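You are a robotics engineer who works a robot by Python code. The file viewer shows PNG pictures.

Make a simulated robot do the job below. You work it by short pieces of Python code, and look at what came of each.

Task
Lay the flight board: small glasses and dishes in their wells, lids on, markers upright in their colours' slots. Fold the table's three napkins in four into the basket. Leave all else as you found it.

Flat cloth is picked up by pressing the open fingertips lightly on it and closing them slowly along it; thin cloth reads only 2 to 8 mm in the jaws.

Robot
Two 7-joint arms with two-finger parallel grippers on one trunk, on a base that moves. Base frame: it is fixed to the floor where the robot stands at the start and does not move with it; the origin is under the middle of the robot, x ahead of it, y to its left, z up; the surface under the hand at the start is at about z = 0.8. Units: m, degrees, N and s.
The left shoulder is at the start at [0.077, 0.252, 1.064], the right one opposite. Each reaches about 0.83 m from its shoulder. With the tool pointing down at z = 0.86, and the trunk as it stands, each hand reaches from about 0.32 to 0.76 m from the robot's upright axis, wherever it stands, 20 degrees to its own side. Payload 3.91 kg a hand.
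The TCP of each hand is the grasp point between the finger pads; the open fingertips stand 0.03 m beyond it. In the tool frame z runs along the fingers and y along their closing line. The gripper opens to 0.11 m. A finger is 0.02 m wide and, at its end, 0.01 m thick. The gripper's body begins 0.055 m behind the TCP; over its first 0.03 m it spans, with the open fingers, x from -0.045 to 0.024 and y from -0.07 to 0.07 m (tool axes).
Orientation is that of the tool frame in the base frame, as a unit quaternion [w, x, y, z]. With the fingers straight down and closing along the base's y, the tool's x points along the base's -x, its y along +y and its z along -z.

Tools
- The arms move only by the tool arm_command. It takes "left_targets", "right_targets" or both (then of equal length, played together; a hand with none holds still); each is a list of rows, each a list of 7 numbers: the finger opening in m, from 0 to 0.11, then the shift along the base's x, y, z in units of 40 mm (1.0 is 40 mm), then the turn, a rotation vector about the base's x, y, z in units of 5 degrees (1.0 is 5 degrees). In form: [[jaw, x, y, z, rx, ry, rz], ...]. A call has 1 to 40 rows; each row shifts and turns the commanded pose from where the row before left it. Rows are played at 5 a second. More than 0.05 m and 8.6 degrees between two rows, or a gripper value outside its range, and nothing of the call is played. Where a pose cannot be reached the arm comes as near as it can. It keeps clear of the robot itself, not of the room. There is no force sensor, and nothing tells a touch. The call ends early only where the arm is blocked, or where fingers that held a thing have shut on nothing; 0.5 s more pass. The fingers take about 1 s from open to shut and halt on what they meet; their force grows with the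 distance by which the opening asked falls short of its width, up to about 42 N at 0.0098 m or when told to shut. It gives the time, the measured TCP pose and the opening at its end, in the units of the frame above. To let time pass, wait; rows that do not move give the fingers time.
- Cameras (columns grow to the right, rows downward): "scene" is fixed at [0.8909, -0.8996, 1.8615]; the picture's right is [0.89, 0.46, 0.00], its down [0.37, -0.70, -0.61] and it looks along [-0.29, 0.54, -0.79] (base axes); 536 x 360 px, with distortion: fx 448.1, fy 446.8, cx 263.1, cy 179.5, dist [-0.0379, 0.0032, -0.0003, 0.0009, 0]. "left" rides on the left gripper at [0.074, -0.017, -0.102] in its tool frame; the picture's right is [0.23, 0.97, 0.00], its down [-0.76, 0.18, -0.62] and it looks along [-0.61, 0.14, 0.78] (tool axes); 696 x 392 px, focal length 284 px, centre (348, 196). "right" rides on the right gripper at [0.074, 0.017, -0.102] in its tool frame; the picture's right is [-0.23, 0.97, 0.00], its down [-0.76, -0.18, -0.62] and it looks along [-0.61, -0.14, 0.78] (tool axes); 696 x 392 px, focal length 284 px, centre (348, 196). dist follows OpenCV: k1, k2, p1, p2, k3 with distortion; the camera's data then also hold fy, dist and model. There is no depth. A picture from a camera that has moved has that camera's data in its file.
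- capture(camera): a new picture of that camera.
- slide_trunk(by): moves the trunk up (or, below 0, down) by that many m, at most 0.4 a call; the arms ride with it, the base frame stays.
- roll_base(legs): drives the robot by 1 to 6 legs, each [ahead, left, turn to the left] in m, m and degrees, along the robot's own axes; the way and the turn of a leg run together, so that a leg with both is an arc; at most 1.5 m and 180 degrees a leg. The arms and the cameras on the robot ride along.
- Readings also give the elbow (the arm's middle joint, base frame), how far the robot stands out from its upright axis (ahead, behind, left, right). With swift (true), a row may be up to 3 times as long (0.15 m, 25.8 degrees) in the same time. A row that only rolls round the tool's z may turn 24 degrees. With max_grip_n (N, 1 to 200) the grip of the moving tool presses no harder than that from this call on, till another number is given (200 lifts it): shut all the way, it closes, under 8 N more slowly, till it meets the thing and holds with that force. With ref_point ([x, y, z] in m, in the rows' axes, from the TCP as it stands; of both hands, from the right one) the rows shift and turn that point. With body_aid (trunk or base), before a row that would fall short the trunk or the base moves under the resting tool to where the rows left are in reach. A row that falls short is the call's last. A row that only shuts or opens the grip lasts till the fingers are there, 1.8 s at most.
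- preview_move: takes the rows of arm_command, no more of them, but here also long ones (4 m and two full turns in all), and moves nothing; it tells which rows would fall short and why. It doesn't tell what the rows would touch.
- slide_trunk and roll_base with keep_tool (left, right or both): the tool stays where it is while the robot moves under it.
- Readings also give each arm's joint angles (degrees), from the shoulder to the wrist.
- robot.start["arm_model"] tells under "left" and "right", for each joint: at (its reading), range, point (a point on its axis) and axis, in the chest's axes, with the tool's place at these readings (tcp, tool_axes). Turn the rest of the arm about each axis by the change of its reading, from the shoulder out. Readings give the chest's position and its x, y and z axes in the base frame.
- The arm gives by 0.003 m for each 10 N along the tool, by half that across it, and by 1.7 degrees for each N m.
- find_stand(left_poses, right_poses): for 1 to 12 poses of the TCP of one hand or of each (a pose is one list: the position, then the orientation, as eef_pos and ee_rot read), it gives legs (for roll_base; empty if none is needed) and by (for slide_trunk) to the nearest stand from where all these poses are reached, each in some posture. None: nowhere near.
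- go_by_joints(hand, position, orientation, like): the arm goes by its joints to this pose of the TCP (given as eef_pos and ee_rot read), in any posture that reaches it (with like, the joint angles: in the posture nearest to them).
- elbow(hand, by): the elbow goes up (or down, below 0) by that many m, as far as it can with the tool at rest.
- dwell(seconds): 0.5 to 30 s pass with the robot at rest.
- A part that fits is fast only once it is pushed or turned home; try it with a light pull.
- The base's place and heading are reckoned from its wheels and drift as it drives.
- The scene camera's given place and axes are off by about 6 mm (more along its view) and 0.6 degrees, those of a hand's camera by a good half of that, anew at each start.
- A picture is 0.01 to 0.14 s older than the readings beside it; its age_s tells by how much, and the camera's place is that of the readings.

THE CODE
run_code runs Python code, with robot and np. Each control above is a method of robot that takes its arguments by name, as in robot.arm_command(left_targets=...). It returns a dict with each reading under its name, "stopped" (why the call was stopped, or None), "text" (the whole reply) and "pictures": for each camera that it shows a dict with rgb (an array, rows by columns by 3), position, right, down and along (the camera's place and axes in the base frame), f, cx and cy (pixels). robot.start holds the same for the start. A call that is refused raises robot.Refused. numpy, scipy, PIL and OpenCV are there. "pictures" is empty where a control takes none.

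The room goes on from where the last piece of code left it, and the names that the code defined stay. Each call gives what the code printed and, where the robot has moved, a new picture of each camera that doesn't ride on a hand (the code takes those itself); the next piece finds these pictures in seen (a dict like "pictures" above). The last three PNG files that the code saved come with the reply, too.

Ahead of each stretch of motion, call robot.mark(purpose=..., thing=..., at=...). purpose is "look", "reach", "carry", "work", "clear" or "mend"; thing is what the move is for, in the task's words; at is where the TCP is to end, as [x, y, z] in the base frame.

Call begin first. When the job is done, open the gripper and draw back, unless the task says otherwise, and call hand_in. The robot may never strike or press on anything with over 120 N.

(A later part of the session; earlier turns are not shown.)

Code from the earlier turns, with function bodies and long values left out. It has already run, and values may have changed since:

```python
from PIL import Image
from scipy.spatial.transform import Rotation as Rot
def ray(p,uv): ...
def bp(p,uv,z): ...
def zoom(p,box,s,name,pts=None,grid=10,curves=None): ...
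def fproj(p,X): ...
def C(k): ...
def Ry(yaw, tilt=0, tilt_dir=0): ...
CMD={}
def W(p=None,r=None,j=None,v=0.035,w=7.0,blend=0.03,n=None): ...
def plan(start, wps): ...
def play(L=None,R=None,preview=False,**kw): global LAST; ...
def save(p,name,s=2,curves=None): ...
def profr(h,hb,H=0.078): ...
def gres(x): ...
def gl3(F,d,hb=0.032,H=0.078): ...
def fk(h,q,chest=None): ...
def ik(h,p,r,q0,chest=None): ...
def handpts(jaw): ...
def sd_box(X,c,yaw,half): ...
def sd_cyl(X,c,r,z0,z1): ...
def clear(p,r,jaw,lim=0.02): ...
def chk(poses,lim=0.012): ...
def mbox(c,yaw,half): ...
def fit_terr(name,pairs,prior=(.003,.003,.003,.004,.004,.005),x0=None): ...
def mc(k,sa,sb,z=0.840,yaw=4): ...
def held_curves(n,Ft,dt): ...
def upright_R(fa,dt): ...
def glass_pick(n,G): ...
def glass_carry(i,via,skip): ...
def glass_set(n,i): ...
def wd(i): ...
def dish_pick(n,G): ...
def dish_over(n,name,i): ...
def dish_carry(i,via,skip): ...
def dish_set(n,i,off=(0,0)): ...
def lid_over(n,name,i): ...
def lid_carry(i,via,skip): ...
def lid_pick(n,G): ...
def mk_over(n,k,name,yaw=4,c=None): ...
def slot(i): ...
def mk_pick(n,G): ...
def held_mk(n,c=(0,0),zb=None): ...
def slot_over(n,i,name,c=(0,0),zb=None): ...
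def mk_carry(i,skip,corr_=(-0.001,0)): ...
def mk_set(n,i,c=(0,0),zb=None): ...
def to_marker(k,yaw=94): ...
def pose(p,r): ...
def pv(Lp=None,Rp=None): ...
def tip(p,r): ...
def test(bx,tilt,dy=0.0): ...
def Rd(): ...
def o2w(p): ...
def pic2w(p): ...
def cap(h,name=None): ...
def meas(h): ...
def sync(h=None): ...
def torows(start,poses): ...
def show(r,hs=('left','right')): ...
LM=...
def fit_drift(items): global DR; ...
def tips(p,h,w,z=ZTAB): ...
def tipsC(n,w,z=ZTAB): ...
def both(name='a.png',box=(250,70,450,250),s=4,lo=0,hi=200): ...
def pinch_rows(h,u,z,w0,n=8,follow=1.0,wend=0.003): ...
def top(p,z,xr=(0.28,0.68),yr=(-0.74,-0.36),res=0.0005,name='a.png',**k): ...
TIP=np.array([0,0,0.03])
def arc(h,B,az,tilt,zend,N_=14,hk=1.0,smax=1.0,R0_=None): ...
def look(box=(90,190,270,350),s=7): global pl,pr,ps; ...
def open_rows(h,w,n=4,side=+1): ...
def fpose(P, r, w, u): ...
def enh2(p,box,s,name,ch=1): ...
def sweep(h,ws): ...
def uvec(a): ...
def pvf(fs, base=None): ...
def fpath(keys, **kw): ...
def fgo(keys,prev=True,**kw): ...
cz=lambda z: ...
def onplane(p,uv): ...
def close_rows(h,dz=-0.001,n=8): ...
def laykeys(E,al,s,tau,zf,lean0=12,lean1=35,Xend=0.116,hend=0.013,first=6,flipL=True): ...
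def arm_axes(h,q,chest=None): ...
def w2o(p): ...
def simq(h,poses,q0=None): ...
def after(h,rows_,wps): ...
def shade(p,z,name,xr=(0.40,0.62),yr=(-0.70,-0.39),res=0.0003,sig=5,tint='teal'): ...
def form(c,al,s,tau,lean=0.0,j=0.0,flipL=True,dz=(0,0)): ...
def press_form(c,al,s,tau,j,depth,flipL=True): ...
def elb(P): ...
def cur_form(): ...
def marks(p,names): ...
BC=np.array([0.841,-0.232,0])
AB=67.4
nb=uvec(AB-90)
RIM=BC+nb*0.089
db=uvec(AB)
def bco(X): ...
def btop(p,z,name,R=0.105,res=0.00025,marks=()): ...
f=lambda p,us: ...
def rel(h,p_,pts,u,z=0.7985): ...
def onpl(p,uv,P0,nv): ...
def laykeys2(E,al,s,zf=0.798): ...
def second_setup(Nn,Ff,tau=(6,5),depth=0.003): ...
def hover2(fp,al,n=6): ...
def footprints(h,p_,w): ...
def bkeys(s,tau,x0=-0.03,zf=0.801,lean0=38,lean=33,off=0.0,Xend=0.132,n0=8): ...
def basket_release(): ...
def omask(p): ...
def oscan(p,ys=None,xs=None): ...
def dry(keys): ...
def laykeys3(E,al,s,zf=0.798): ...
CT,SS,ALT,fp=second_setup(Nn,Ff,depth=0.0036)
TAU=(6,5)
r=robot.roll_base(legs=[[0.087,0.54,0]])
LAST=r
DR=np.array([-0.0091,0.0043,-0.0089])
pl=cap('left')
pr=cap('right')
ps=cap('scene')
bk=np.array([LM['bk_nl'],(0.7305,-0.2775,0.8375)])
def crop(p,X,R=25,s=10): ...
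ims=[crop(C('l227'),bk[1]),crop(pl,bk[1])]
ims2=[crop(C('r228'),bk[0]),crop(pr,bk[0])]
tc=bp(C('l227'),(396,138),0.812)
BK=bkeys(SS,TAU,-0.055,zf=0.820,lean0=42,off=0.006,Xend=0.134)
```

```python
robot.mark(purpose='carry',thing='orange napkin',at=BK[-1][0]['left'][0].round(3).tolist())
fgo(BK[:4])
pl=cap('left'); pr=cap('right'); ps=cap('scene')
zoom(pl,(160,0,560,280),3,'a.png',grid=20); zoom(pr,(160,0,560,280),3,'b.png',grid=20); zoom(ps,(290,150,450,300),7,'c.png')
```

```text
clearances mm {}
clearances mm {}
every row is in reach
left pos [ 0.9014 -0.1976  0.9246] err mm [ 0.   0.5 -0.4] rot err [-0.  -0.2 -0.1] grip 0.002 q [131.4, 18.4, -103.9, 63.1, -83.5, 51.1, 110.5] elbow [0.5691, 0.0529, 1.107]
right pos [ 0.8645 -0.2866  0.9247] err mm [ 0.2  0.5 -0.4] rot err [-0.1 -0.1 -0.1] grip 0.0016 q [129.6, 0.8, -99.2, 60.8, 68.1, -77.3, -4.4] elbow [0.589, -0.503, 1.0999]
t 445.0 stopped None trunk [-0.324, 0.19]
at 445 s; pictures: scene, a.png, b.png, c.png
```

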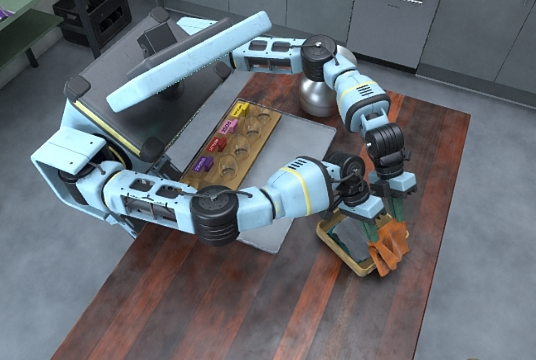

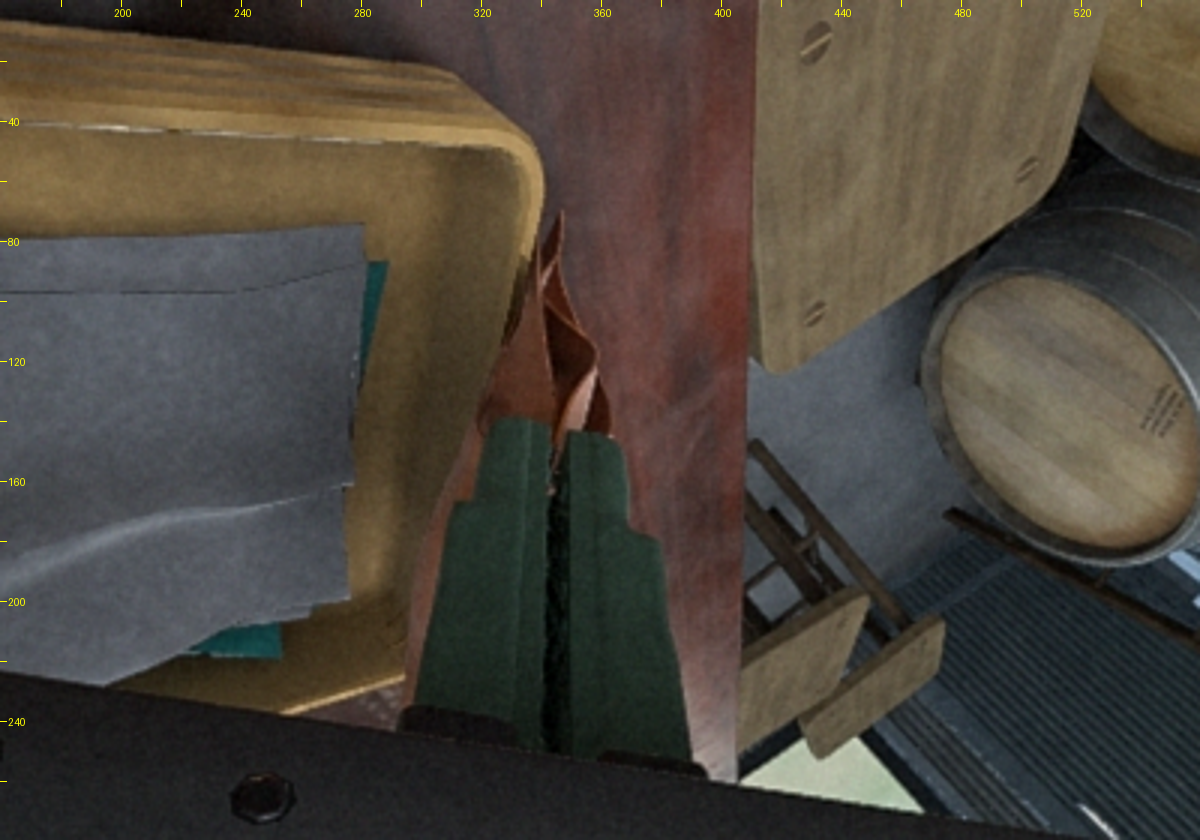

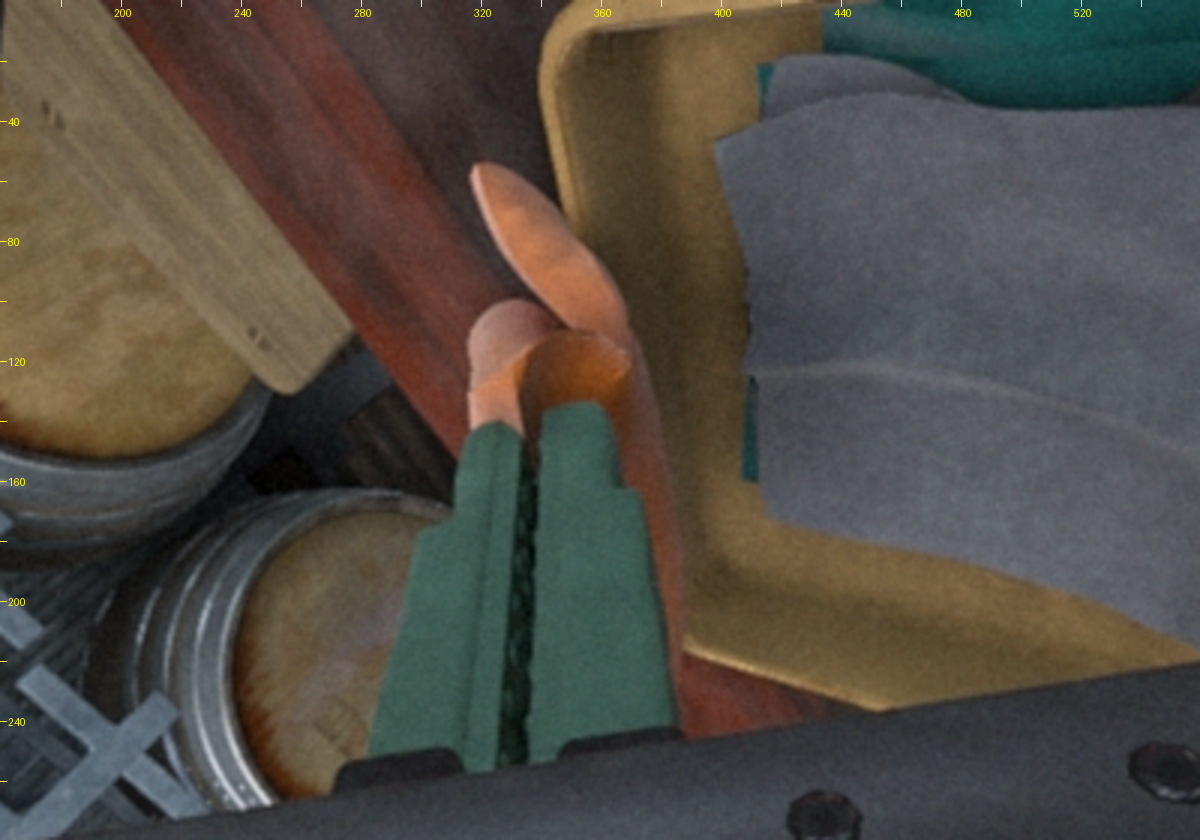

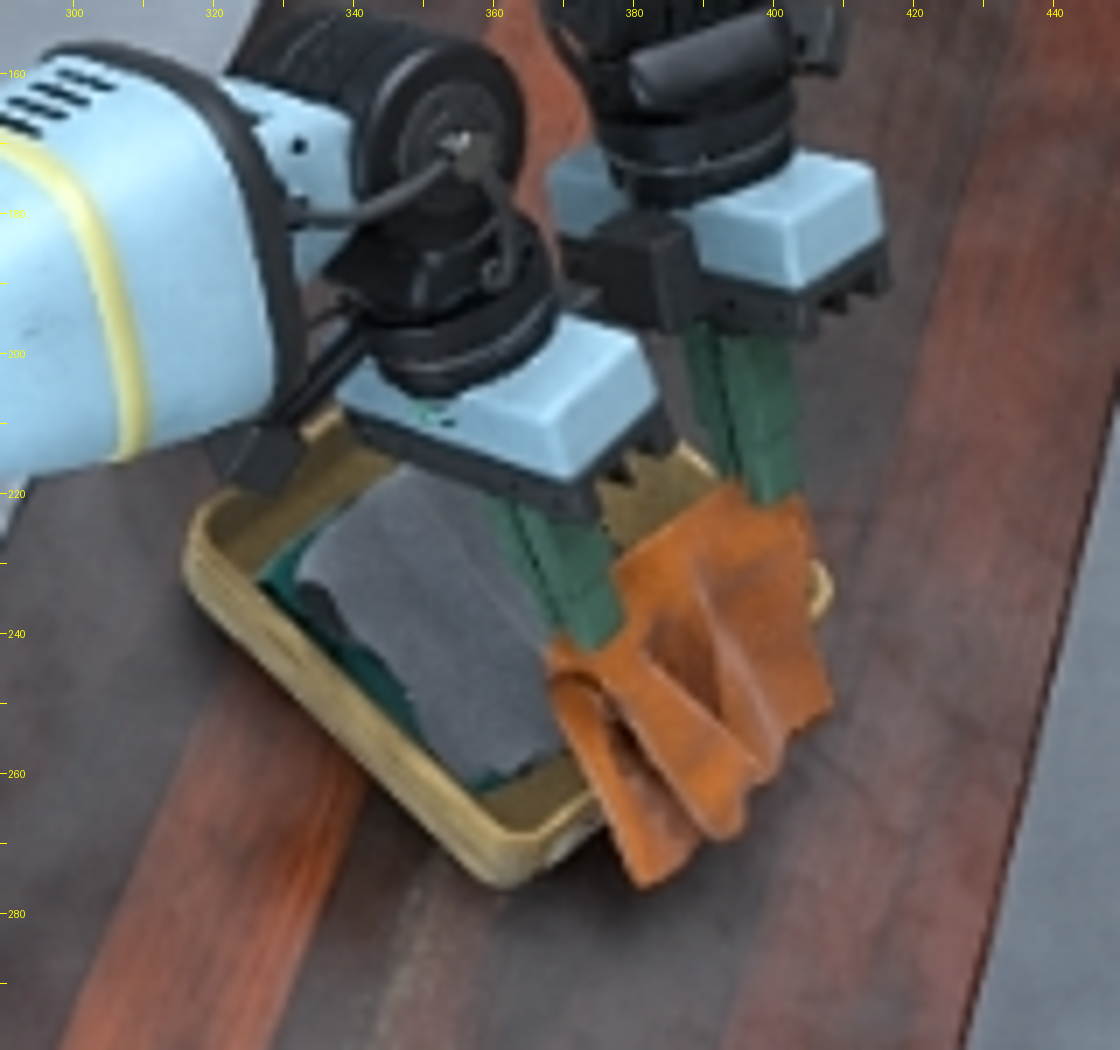

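```python
fgo(BK[4:])
pl=cap('left'); pr=cap('right'); ps=cap('scene')
zoom(pl,(160,0,560,280),3,'a.png',grid=20); zoom(pr,(160,0,560,280),3,'b.png',grid=20); zoom(ps,(290,150,450,300),7,'c.png')
```

```text
clearances mm {'fing/basket': -1.3}
clearances mm {'fing/basket': -1.2}
every row is in reach
left pos [ 0.806  -0.1578  0.8624] err mm [ 0.7  0.4 -0.6] rot err [-0.2 -0.1 -0.2] grip 0.002 q [133.2, 34.2, -112.5, 94.7, -100.6, 43.3, 132.8] elbow [0.5329, 0.139, 1.106]
right pos [ 0.7677 -0.2468  0.8622] err mm [-0.7  0.4 -0.9] rot err [-0.3 -0.  -0.1] grip 0.0016 q [127.1, 1.1, -103.4, 81.7, 63.0, -81.7, 17.2] elbow [0.591, -0.5051, 1.0831]
t 447.1 stopped None trunk [-0.324, 0.19]
at 447 s; pictures: scene, a.png, b.png, c.png
```

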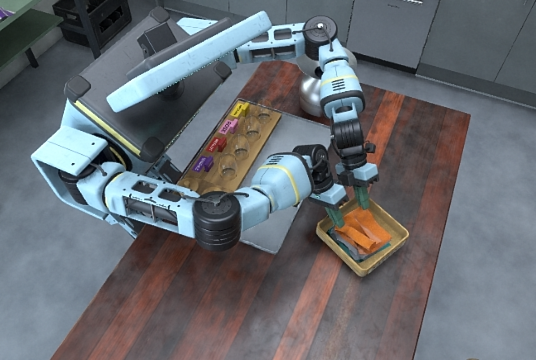

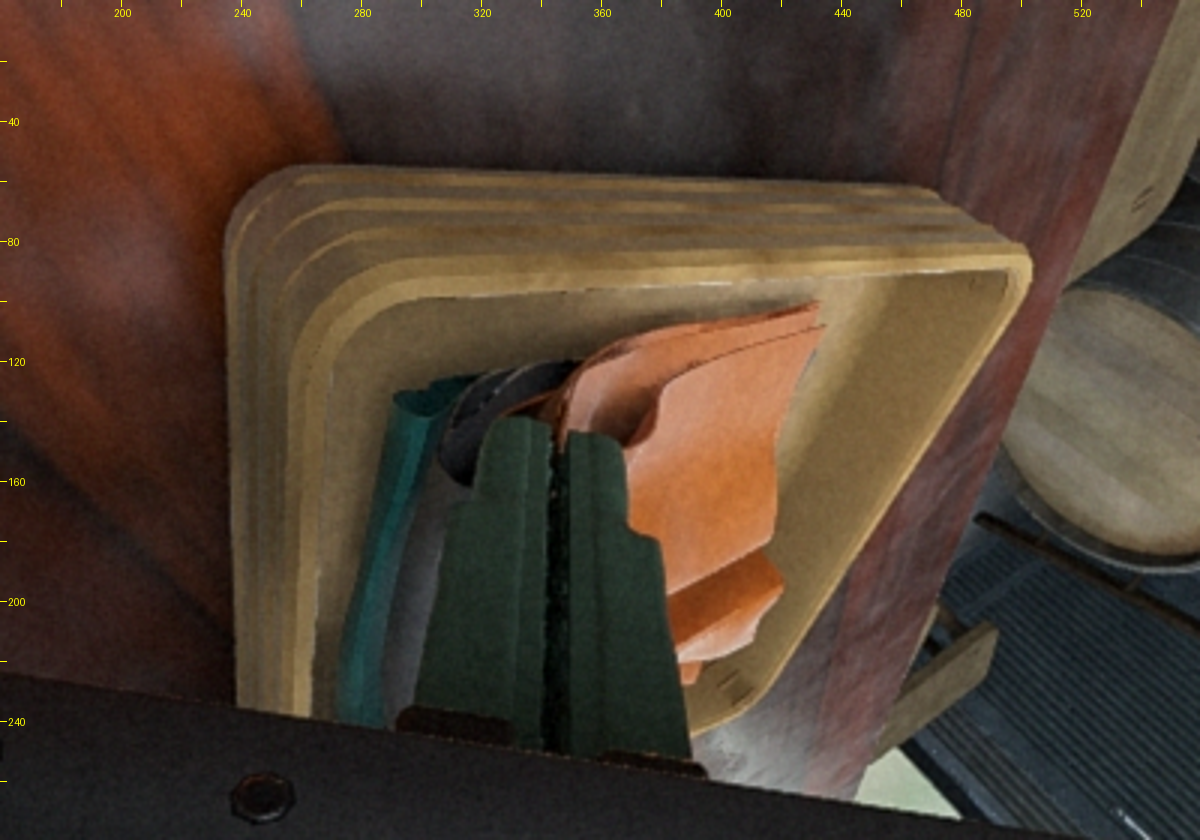

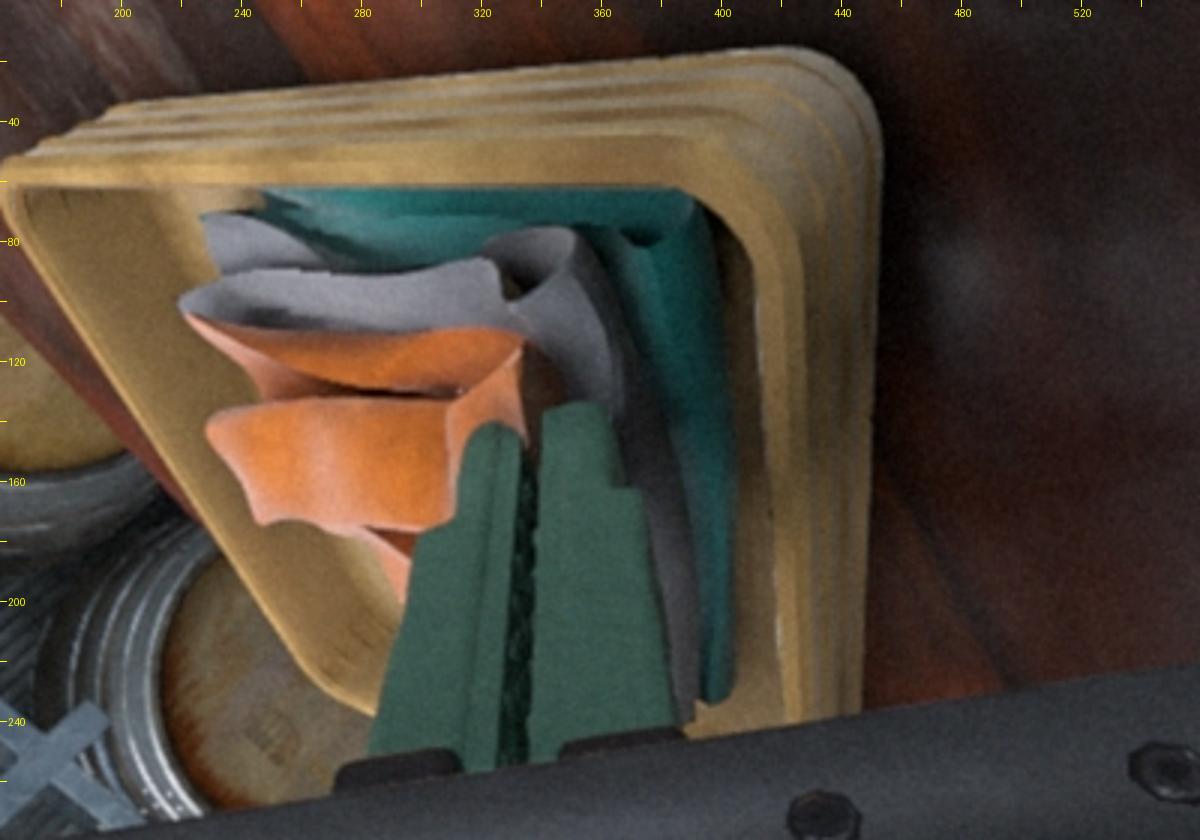

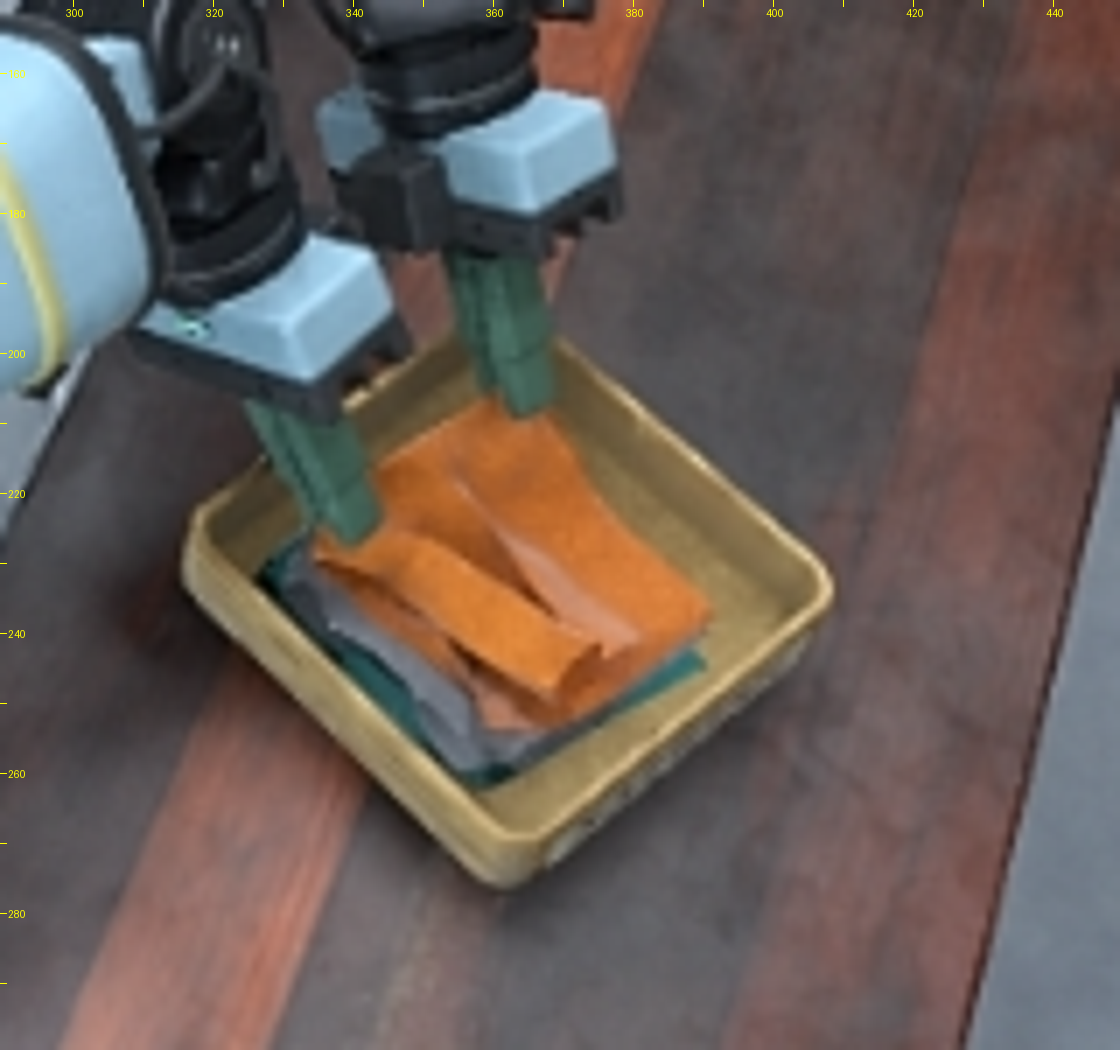

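```python
oL=open_rows('left',0.028,3); oR=open_rows('right',0.028,3)
axl=oL[-1][1].apply([0,0,1]); axr=oR[-1][1].apply([0,0,1])
L=after('left',oL,[W(oL[-1][0]-axl*0.04,None,0.028,n=2,blend=0.012),W(oL[-1][0]-axl*0.04+[0.01,0.008,0.015],form([0,0,0],AB-6,0,(6,5),27)['left'][1],0.02,n=2,blend=0.01),W(*tip([0.855,-0.215,0.895],Ry(AB+90,12,AB-90)),0.007,n=11)])
R=after('right',oR,[W(oR[-1][0]-axr*0.04,None,0.028,n=2,blend=0.012),W(*tip([0.69,-0.35,0.925],Ry(62,15,0)),0.06,n=5,blend=0.04),W(*tip([0.62,-0.43,0.975],Ry(50)),0.08,n=5)])
elb({'left':L,'right':R}); chk(L[5:]); chk(R[5:]); r=play(L,R,preview=True)
if 'every row' in r['text']:
    robot.mark(purpose='clear',thing='orange napkin',at=L[-1][0].round(3).tolist())
    play(L,R)
    pl=cap('left'); pr=cap('right'); ps=cap('scene')
    save(pl,'a.png',2); btop(ps,0.825,'b.png'); zoom(ps,(300,170,420,290),9,'c.png')
```

```text
left min elbow z 1.107 q7 range 23 132 q6 75 ik err 0.0
right min elbow z 1.084 q7 range 15 27 q6 99 ik err 0.0
clearances mm {}
clearances mm {}
every row is in reach
left pos [ 0.8488 -0.2118  0.9236] err mm [-0.5  0.8 -0.7] rot err [-0.1 -0.  -0.1] grip 0.0064 q [133.5, 10.3, -103.5, 57.2, -79.0, 75.4, 22.7] elbow [0.5759, 0.006, 1.1199]
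right pos [ 0.6194 -0.4294  1.0049] err mm [-0.6  0.6 -0.1] rot err [-0.2 -0.1 -0.1] grip 0.0804 q [136.5, 37.8, -83.3, 112.3, 106.4, -99.9, 27.1] elbow [0.5338, -0.7099, 1.1341]
t 451.3 stopped None trunk [-0.324, 0.19]
at 451 s; pictures: scene, a.png, b.png, c.png
```

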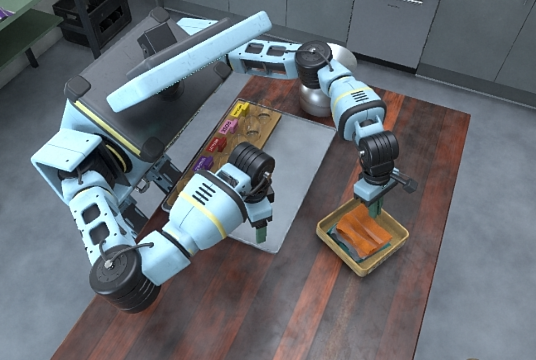

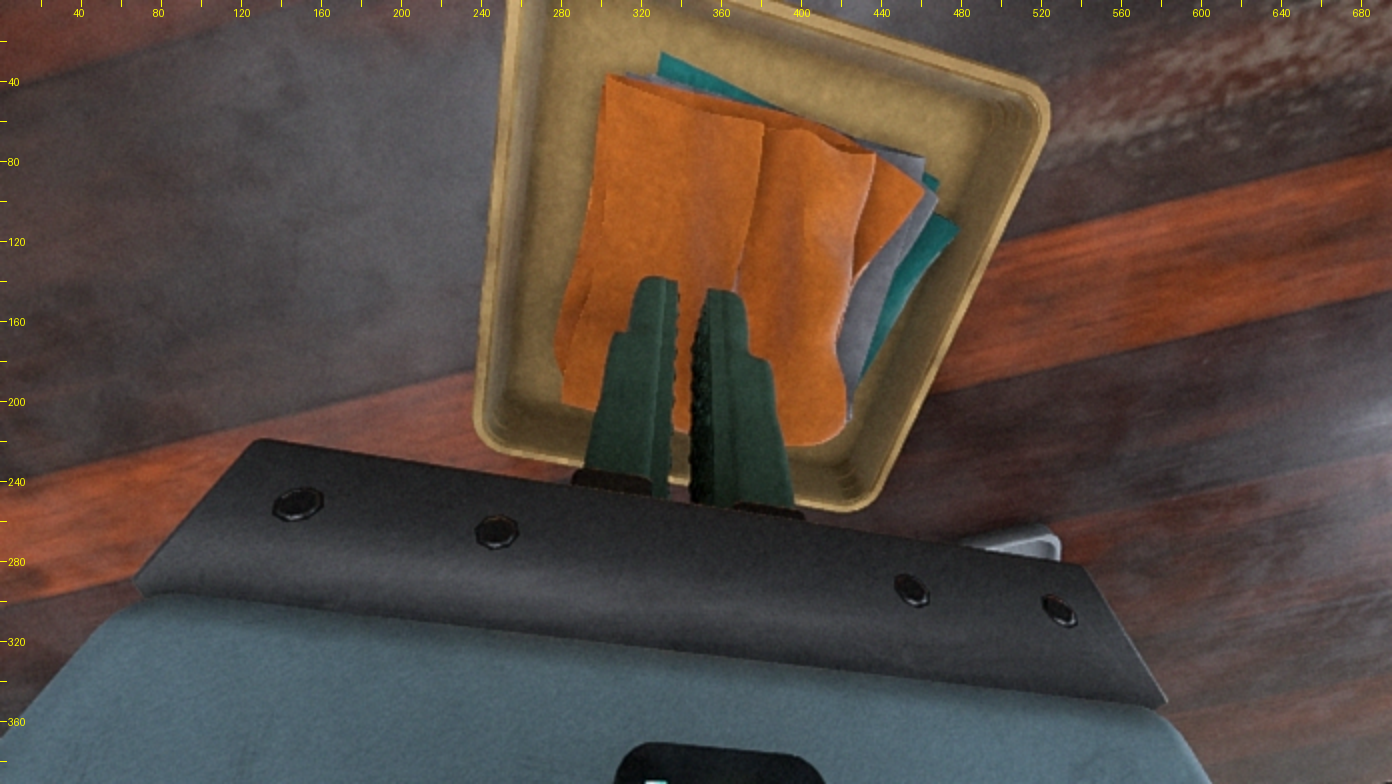

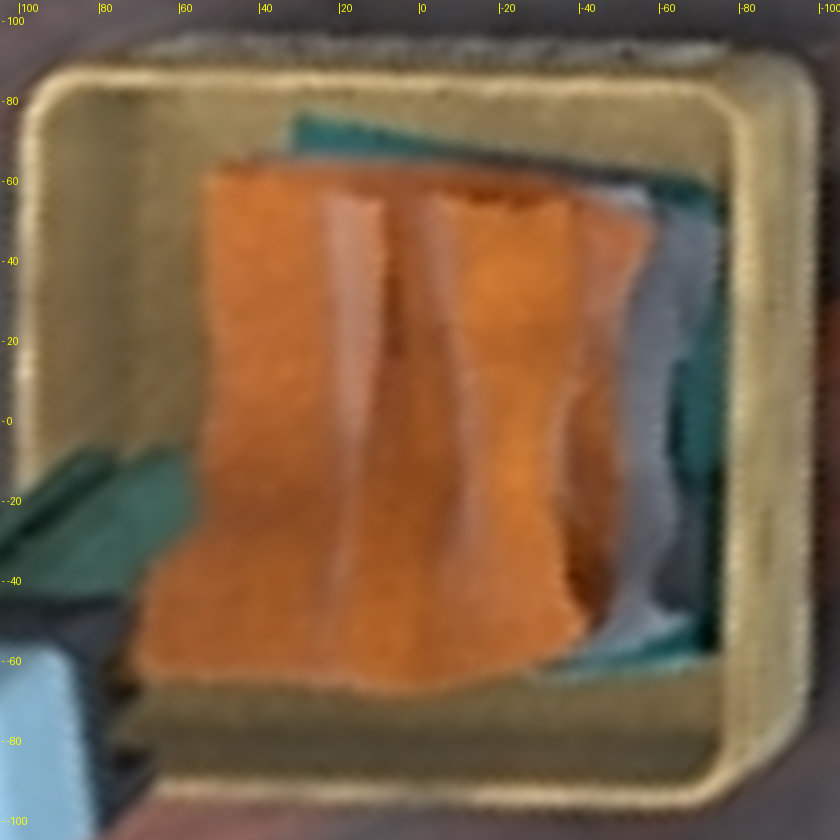

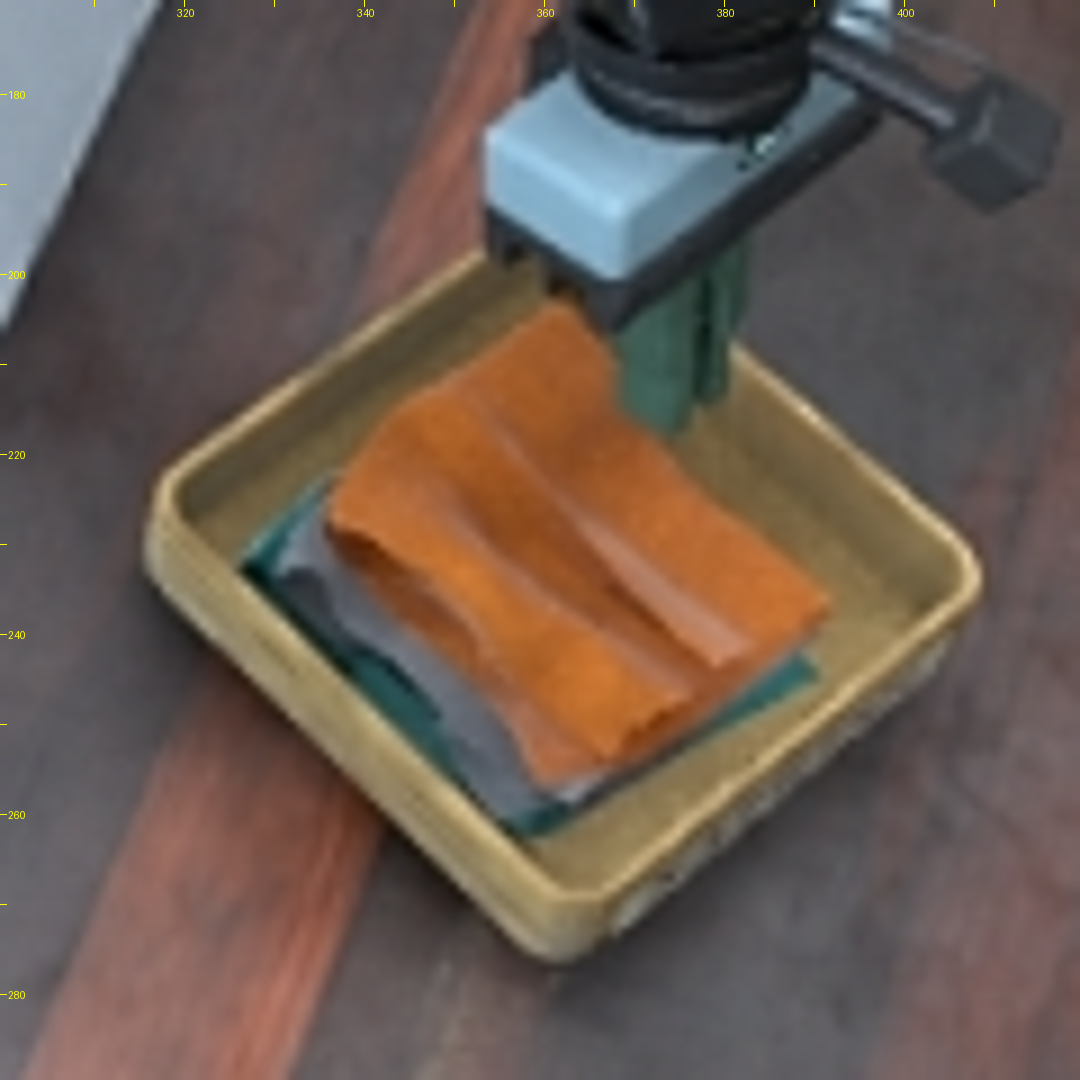

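```python
def bco(X): X=np.array(X); return np.round([(X-BC)@nb*1000,(X-BC)@db*1000,X[2]*1000],1)
def tri2(a,ua,b,ub):
    A=np.zeros((3,3)); B=np.zeros(3)
    for p,u in ((a,ua),(b,ub)):
        v=ray(p,u)[0]; v=v/np.linalg.norm(v); M=np.eye(3)-np.outer(v,v); A+=M; B+=M@np.array(p['position'])
    X=np.linalg.solve(A,B); return X,np.linalg.norm(fproj(a,X)[0]-ua)
for nm,ua,ub in [('pleat tip',(381,60),(379.5,243.3)),('tube corner',(437,76),(367.5,253.3)),('left corner',(303,36.5),(391.8,236.5)),('low corner',(461,92),(360,256.5)),('teal corner',(330,25.5),(390.5,244.5)),('near left',(280,201),(362.5,202))]:
    X,e=tri2(pl,ua,ps,ub); print(nm,bco(X),round(e,1))
zoom(pl,(270,20,490,230),6,'a.png'); save(pr,'b.png',2); print(BC)
```

```text
pleat tip [ 57.8   3.7 838.1] 0.4
tube corner [ 56.3 -38.2 831. ] 0.3
left corner [ 60.3  56.4 818.6] 0.5
low corner [ 50.  -59.3 829.9] 0.3
teal corner [ 71.7  40.2 809.4] 1.3
near left [-51.4  54.5 853.8] 3.5
[ 0.841 -0.232  0.   ]
at 451 s; pictures: a.png, b.png
```

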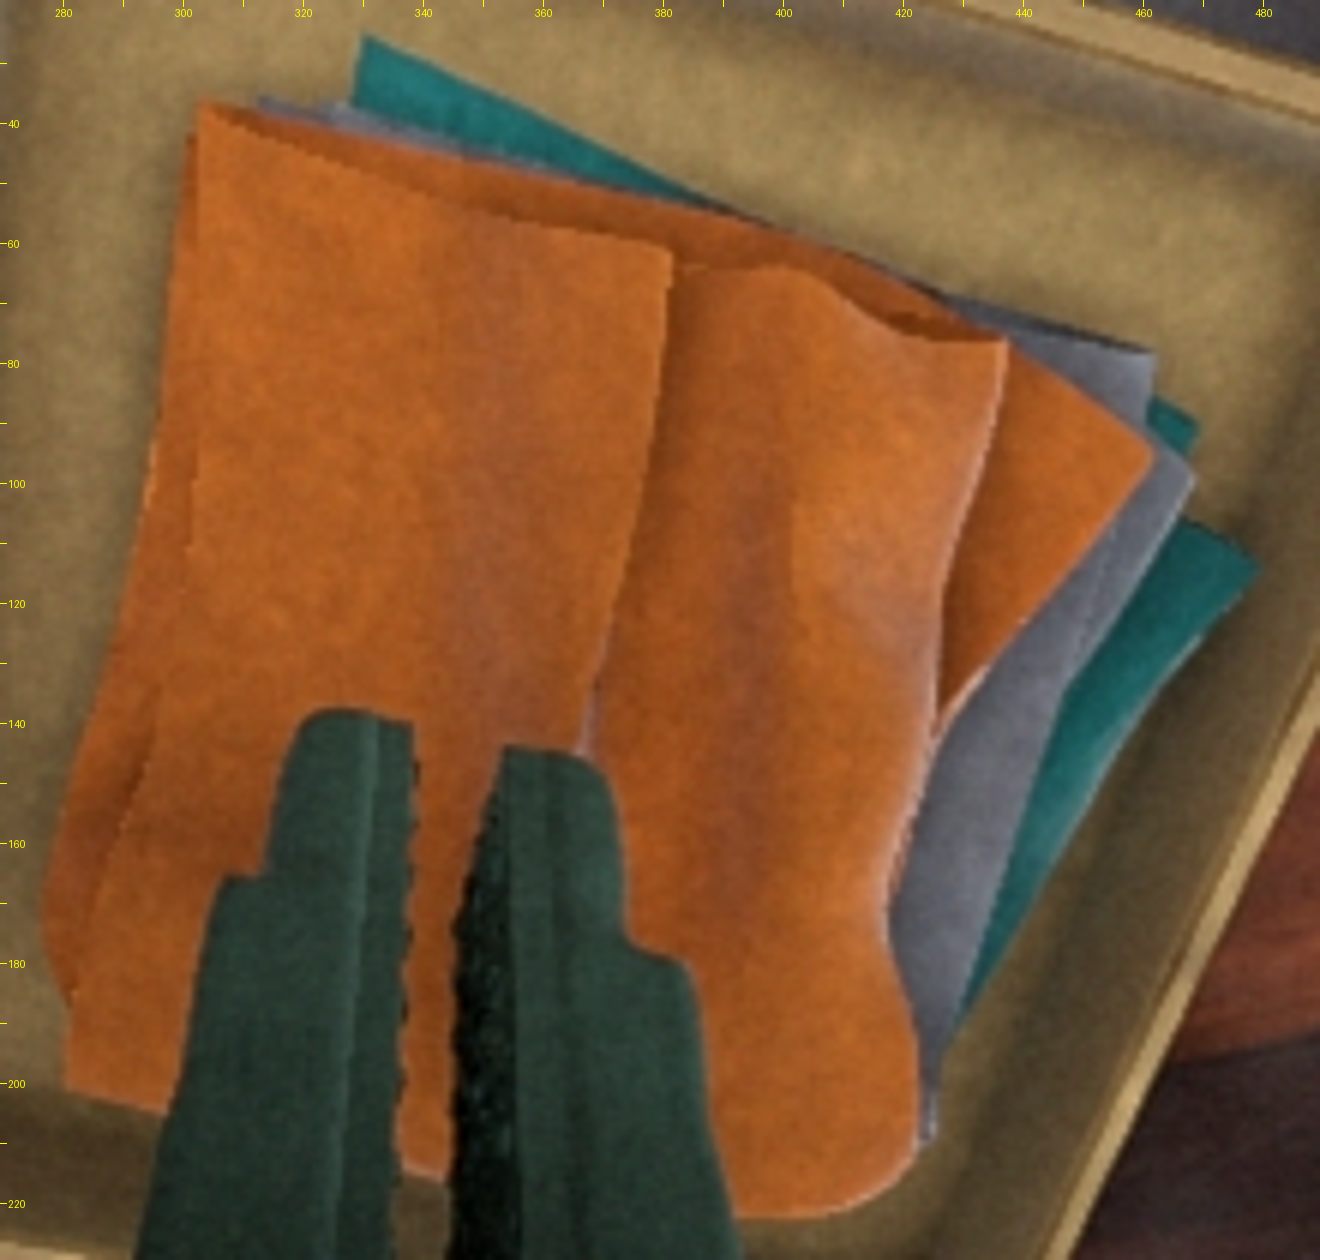

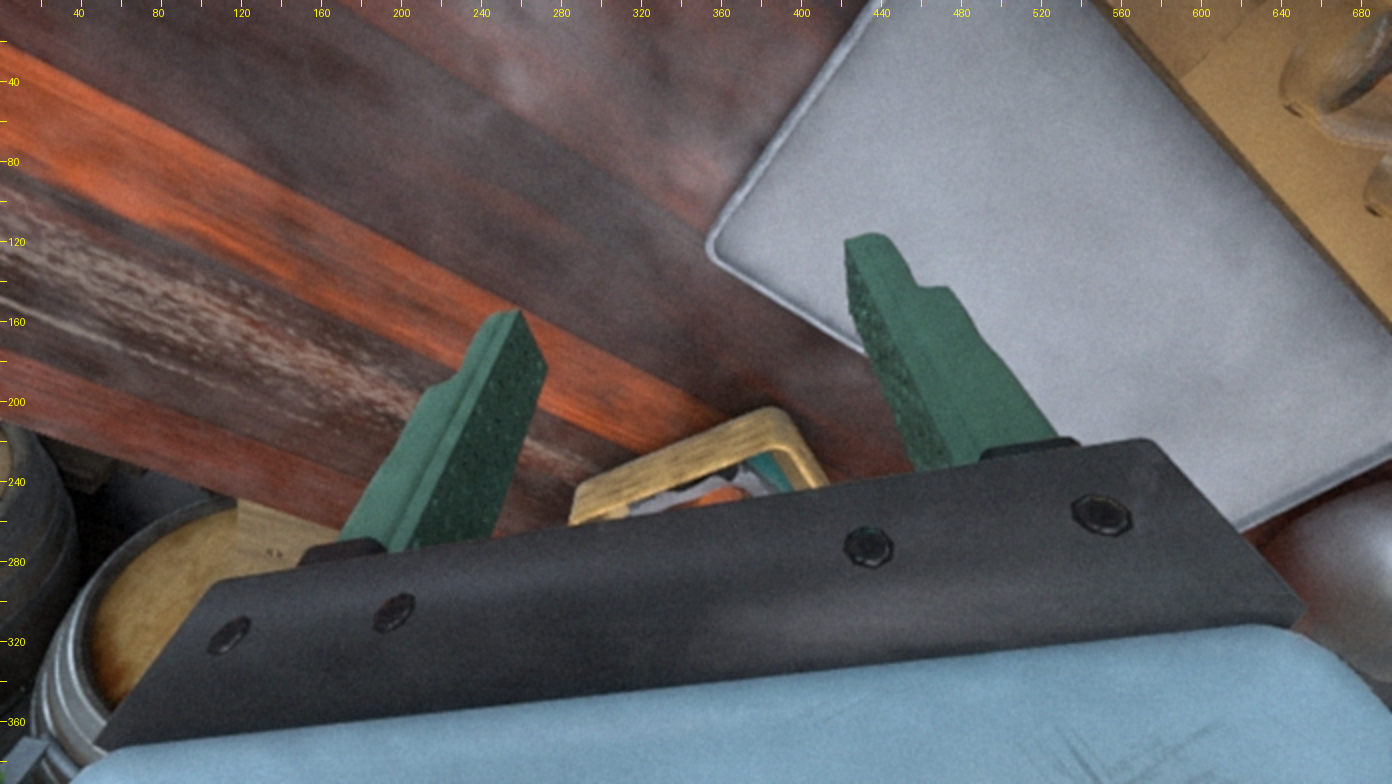

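```python
rS=Rot.from_rotvec(nb*np.radians(5)*(1 if np.cross(nb,-db)[2]>0 else -1))*Ry(AB+90,12,AB-90)
PIN=BC+nb*0.036+db*0.034+[0,0,0.8155]
w0=0.033
p1=fpose(PIN,rS,w0,db); sgn=np.sign(rS.apply([0,1,0])@db)
print('stroking tip',bco(p1+rS.apply([0,-sgn*(w0/2+.005),.03])),'pin',bco(p1+rS.apply([0,sgn*(w0/2+.005),.03])))
L=plan(CMD['left'],[W(p1+[0,0,0.035],rS,w0,n=4,blend=0.012),W(p1,n=3)])
elb({'left':L}); r=play(L,None,preview=True)
robot.mark(purpose='work',thing='orange napkin',at=p1.round(3).tolist())
play(L,None)
pl=cap('left'); ps=cap('scene'); zoom(pl,(200,30,560,270),4,'a.png',grid=20); zoom(ps,(300,170,420,290),9,'c.png')
```

```text
stroking tip [ 36.   -8.8 819.2] pin [ 36.   34.  815.5]
left min elbow z 1.064 q7 range 14 21 q6 75 ik err 0.0
every row is in reach
left pos [ 0.8738 -0.2287  0.8458] err mm [-0.5  0.7 -0.8] rot err [ 0.1  0.1 -0.3] grip 0.0332 q [123.5, 3.5, -102.1, 41.2, -78.0, 70.4, 13.8] elbow [0.583, -0.0341, 1.063]
t 453.1 stopped None trunk [-0.324, 0.19]
at 453 s; pictures: scene, a.png, c.png
```

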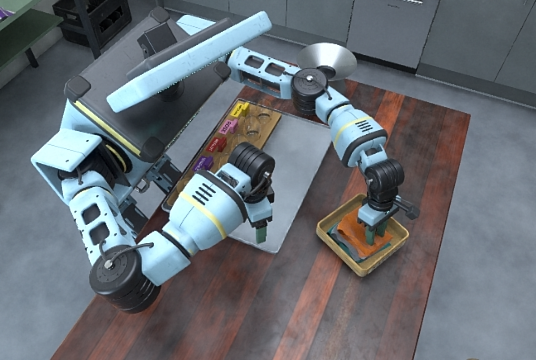

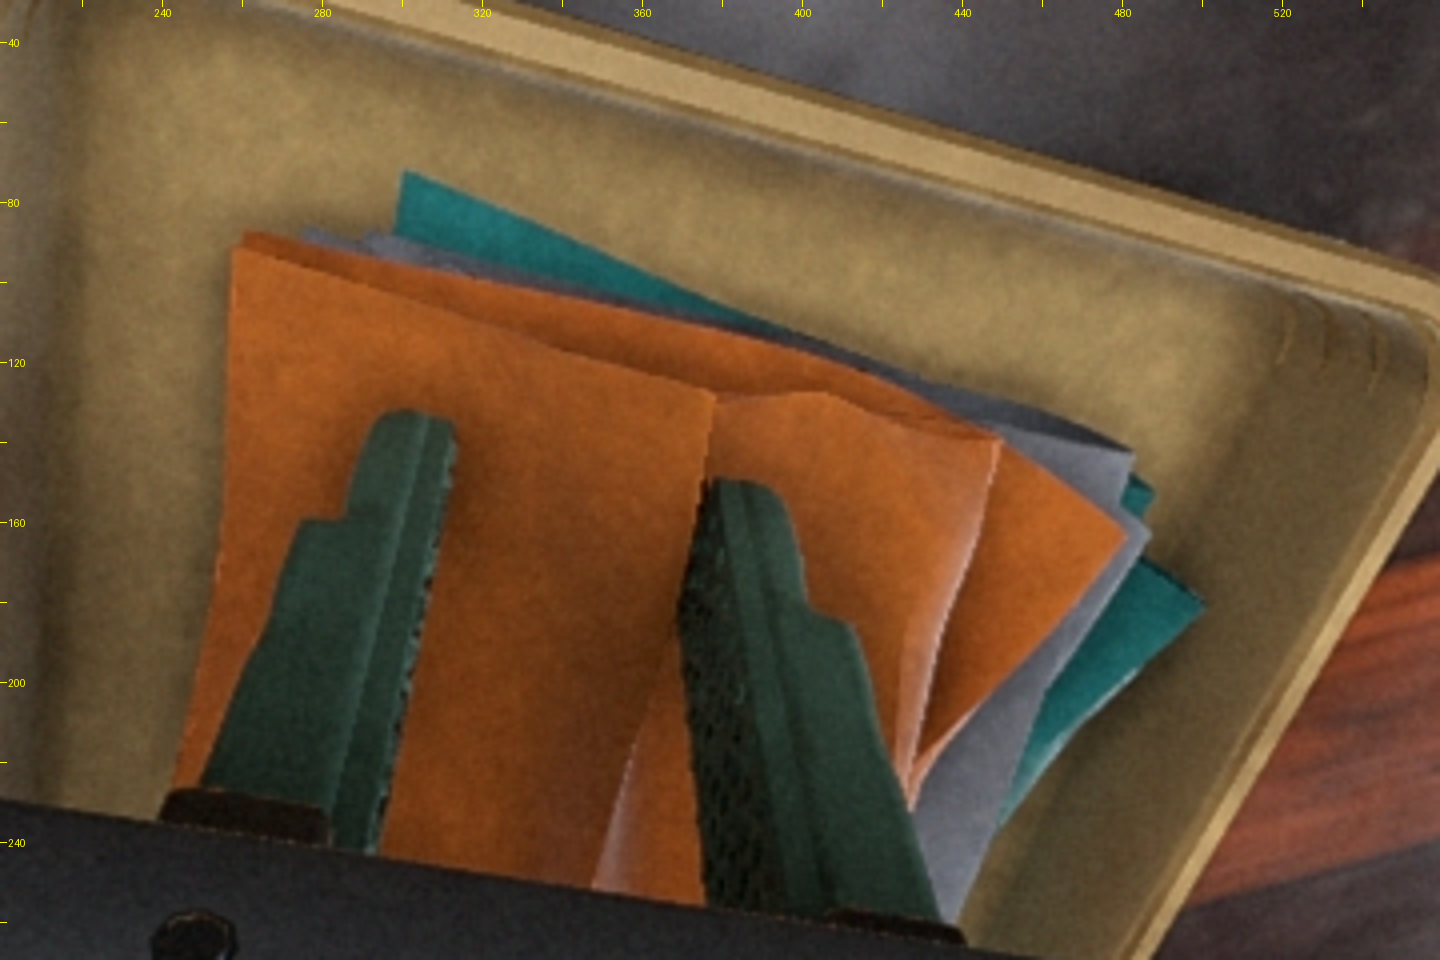

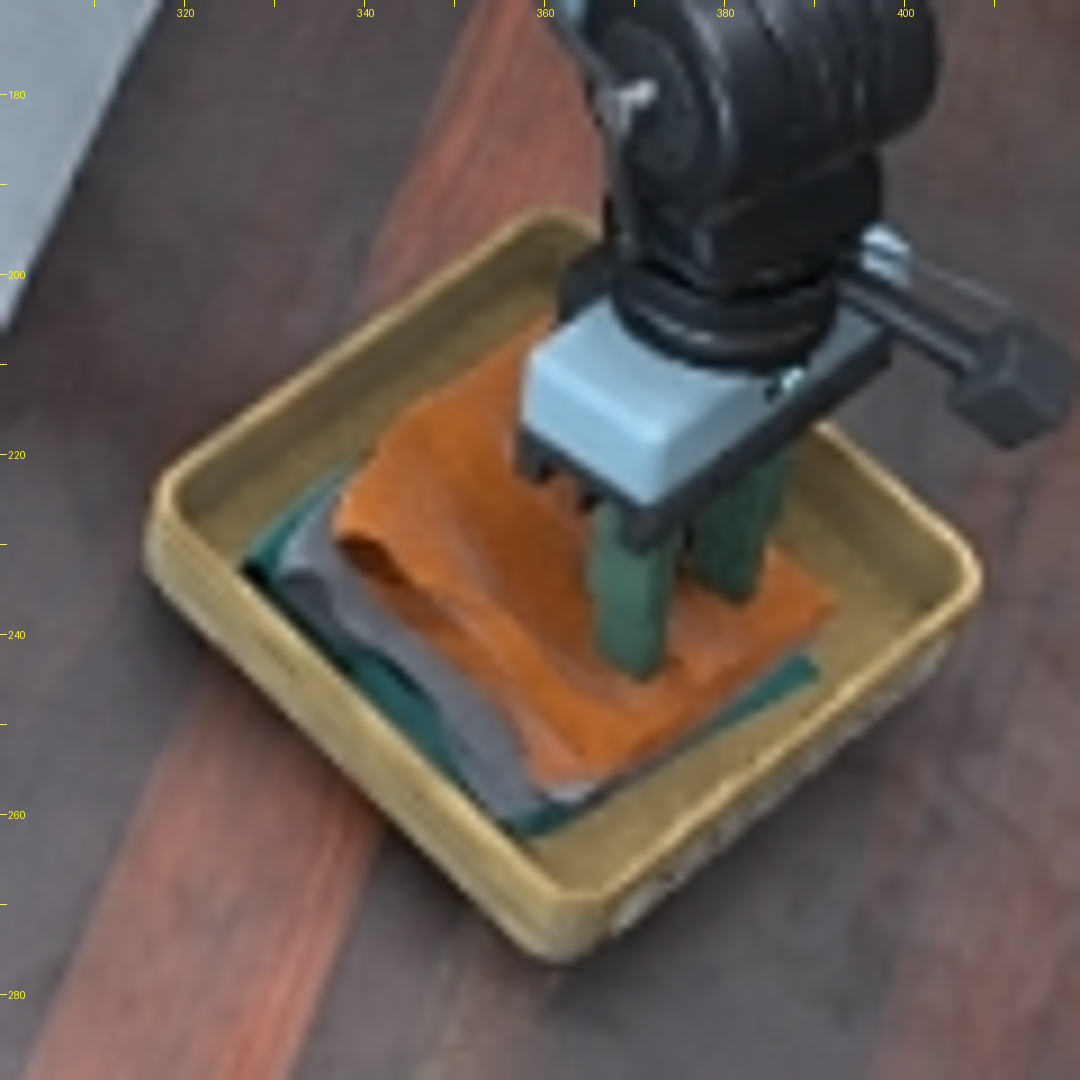

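```python
PIN2=PIN-[0,0,0.003]
rows=[(fpose(PIN2,rS,w0,db),rS,w0)]+[(fpose(PIN2,rS,w,db),rS,w) for w in np.arange(w0+0.005,0.0585,0.005)]
play(rows,None)
pl=cap('left'); ps=cap('scene'); zoom(pl,(200,30,560,270),4,'a.png',grid=20); zoom(ps,(300,170,420,290),9,'c.png')
```

```text
left pos [ 0.8692 -0.2395  0.8446] err mm [-0.4  1.5 -0.1] rot err [ 0.2 -0.  -0.1] grip 0.0576 q [123.6, 2.8, -102.3, 42.2, -78.5, 70.0, 15.6] elbow [0.5829, -0.0371, 1.063]
t 454.5 stopped None trunk [-0.324, 0.19]
at 455 s; pictures: scene, a.png, c.png
```

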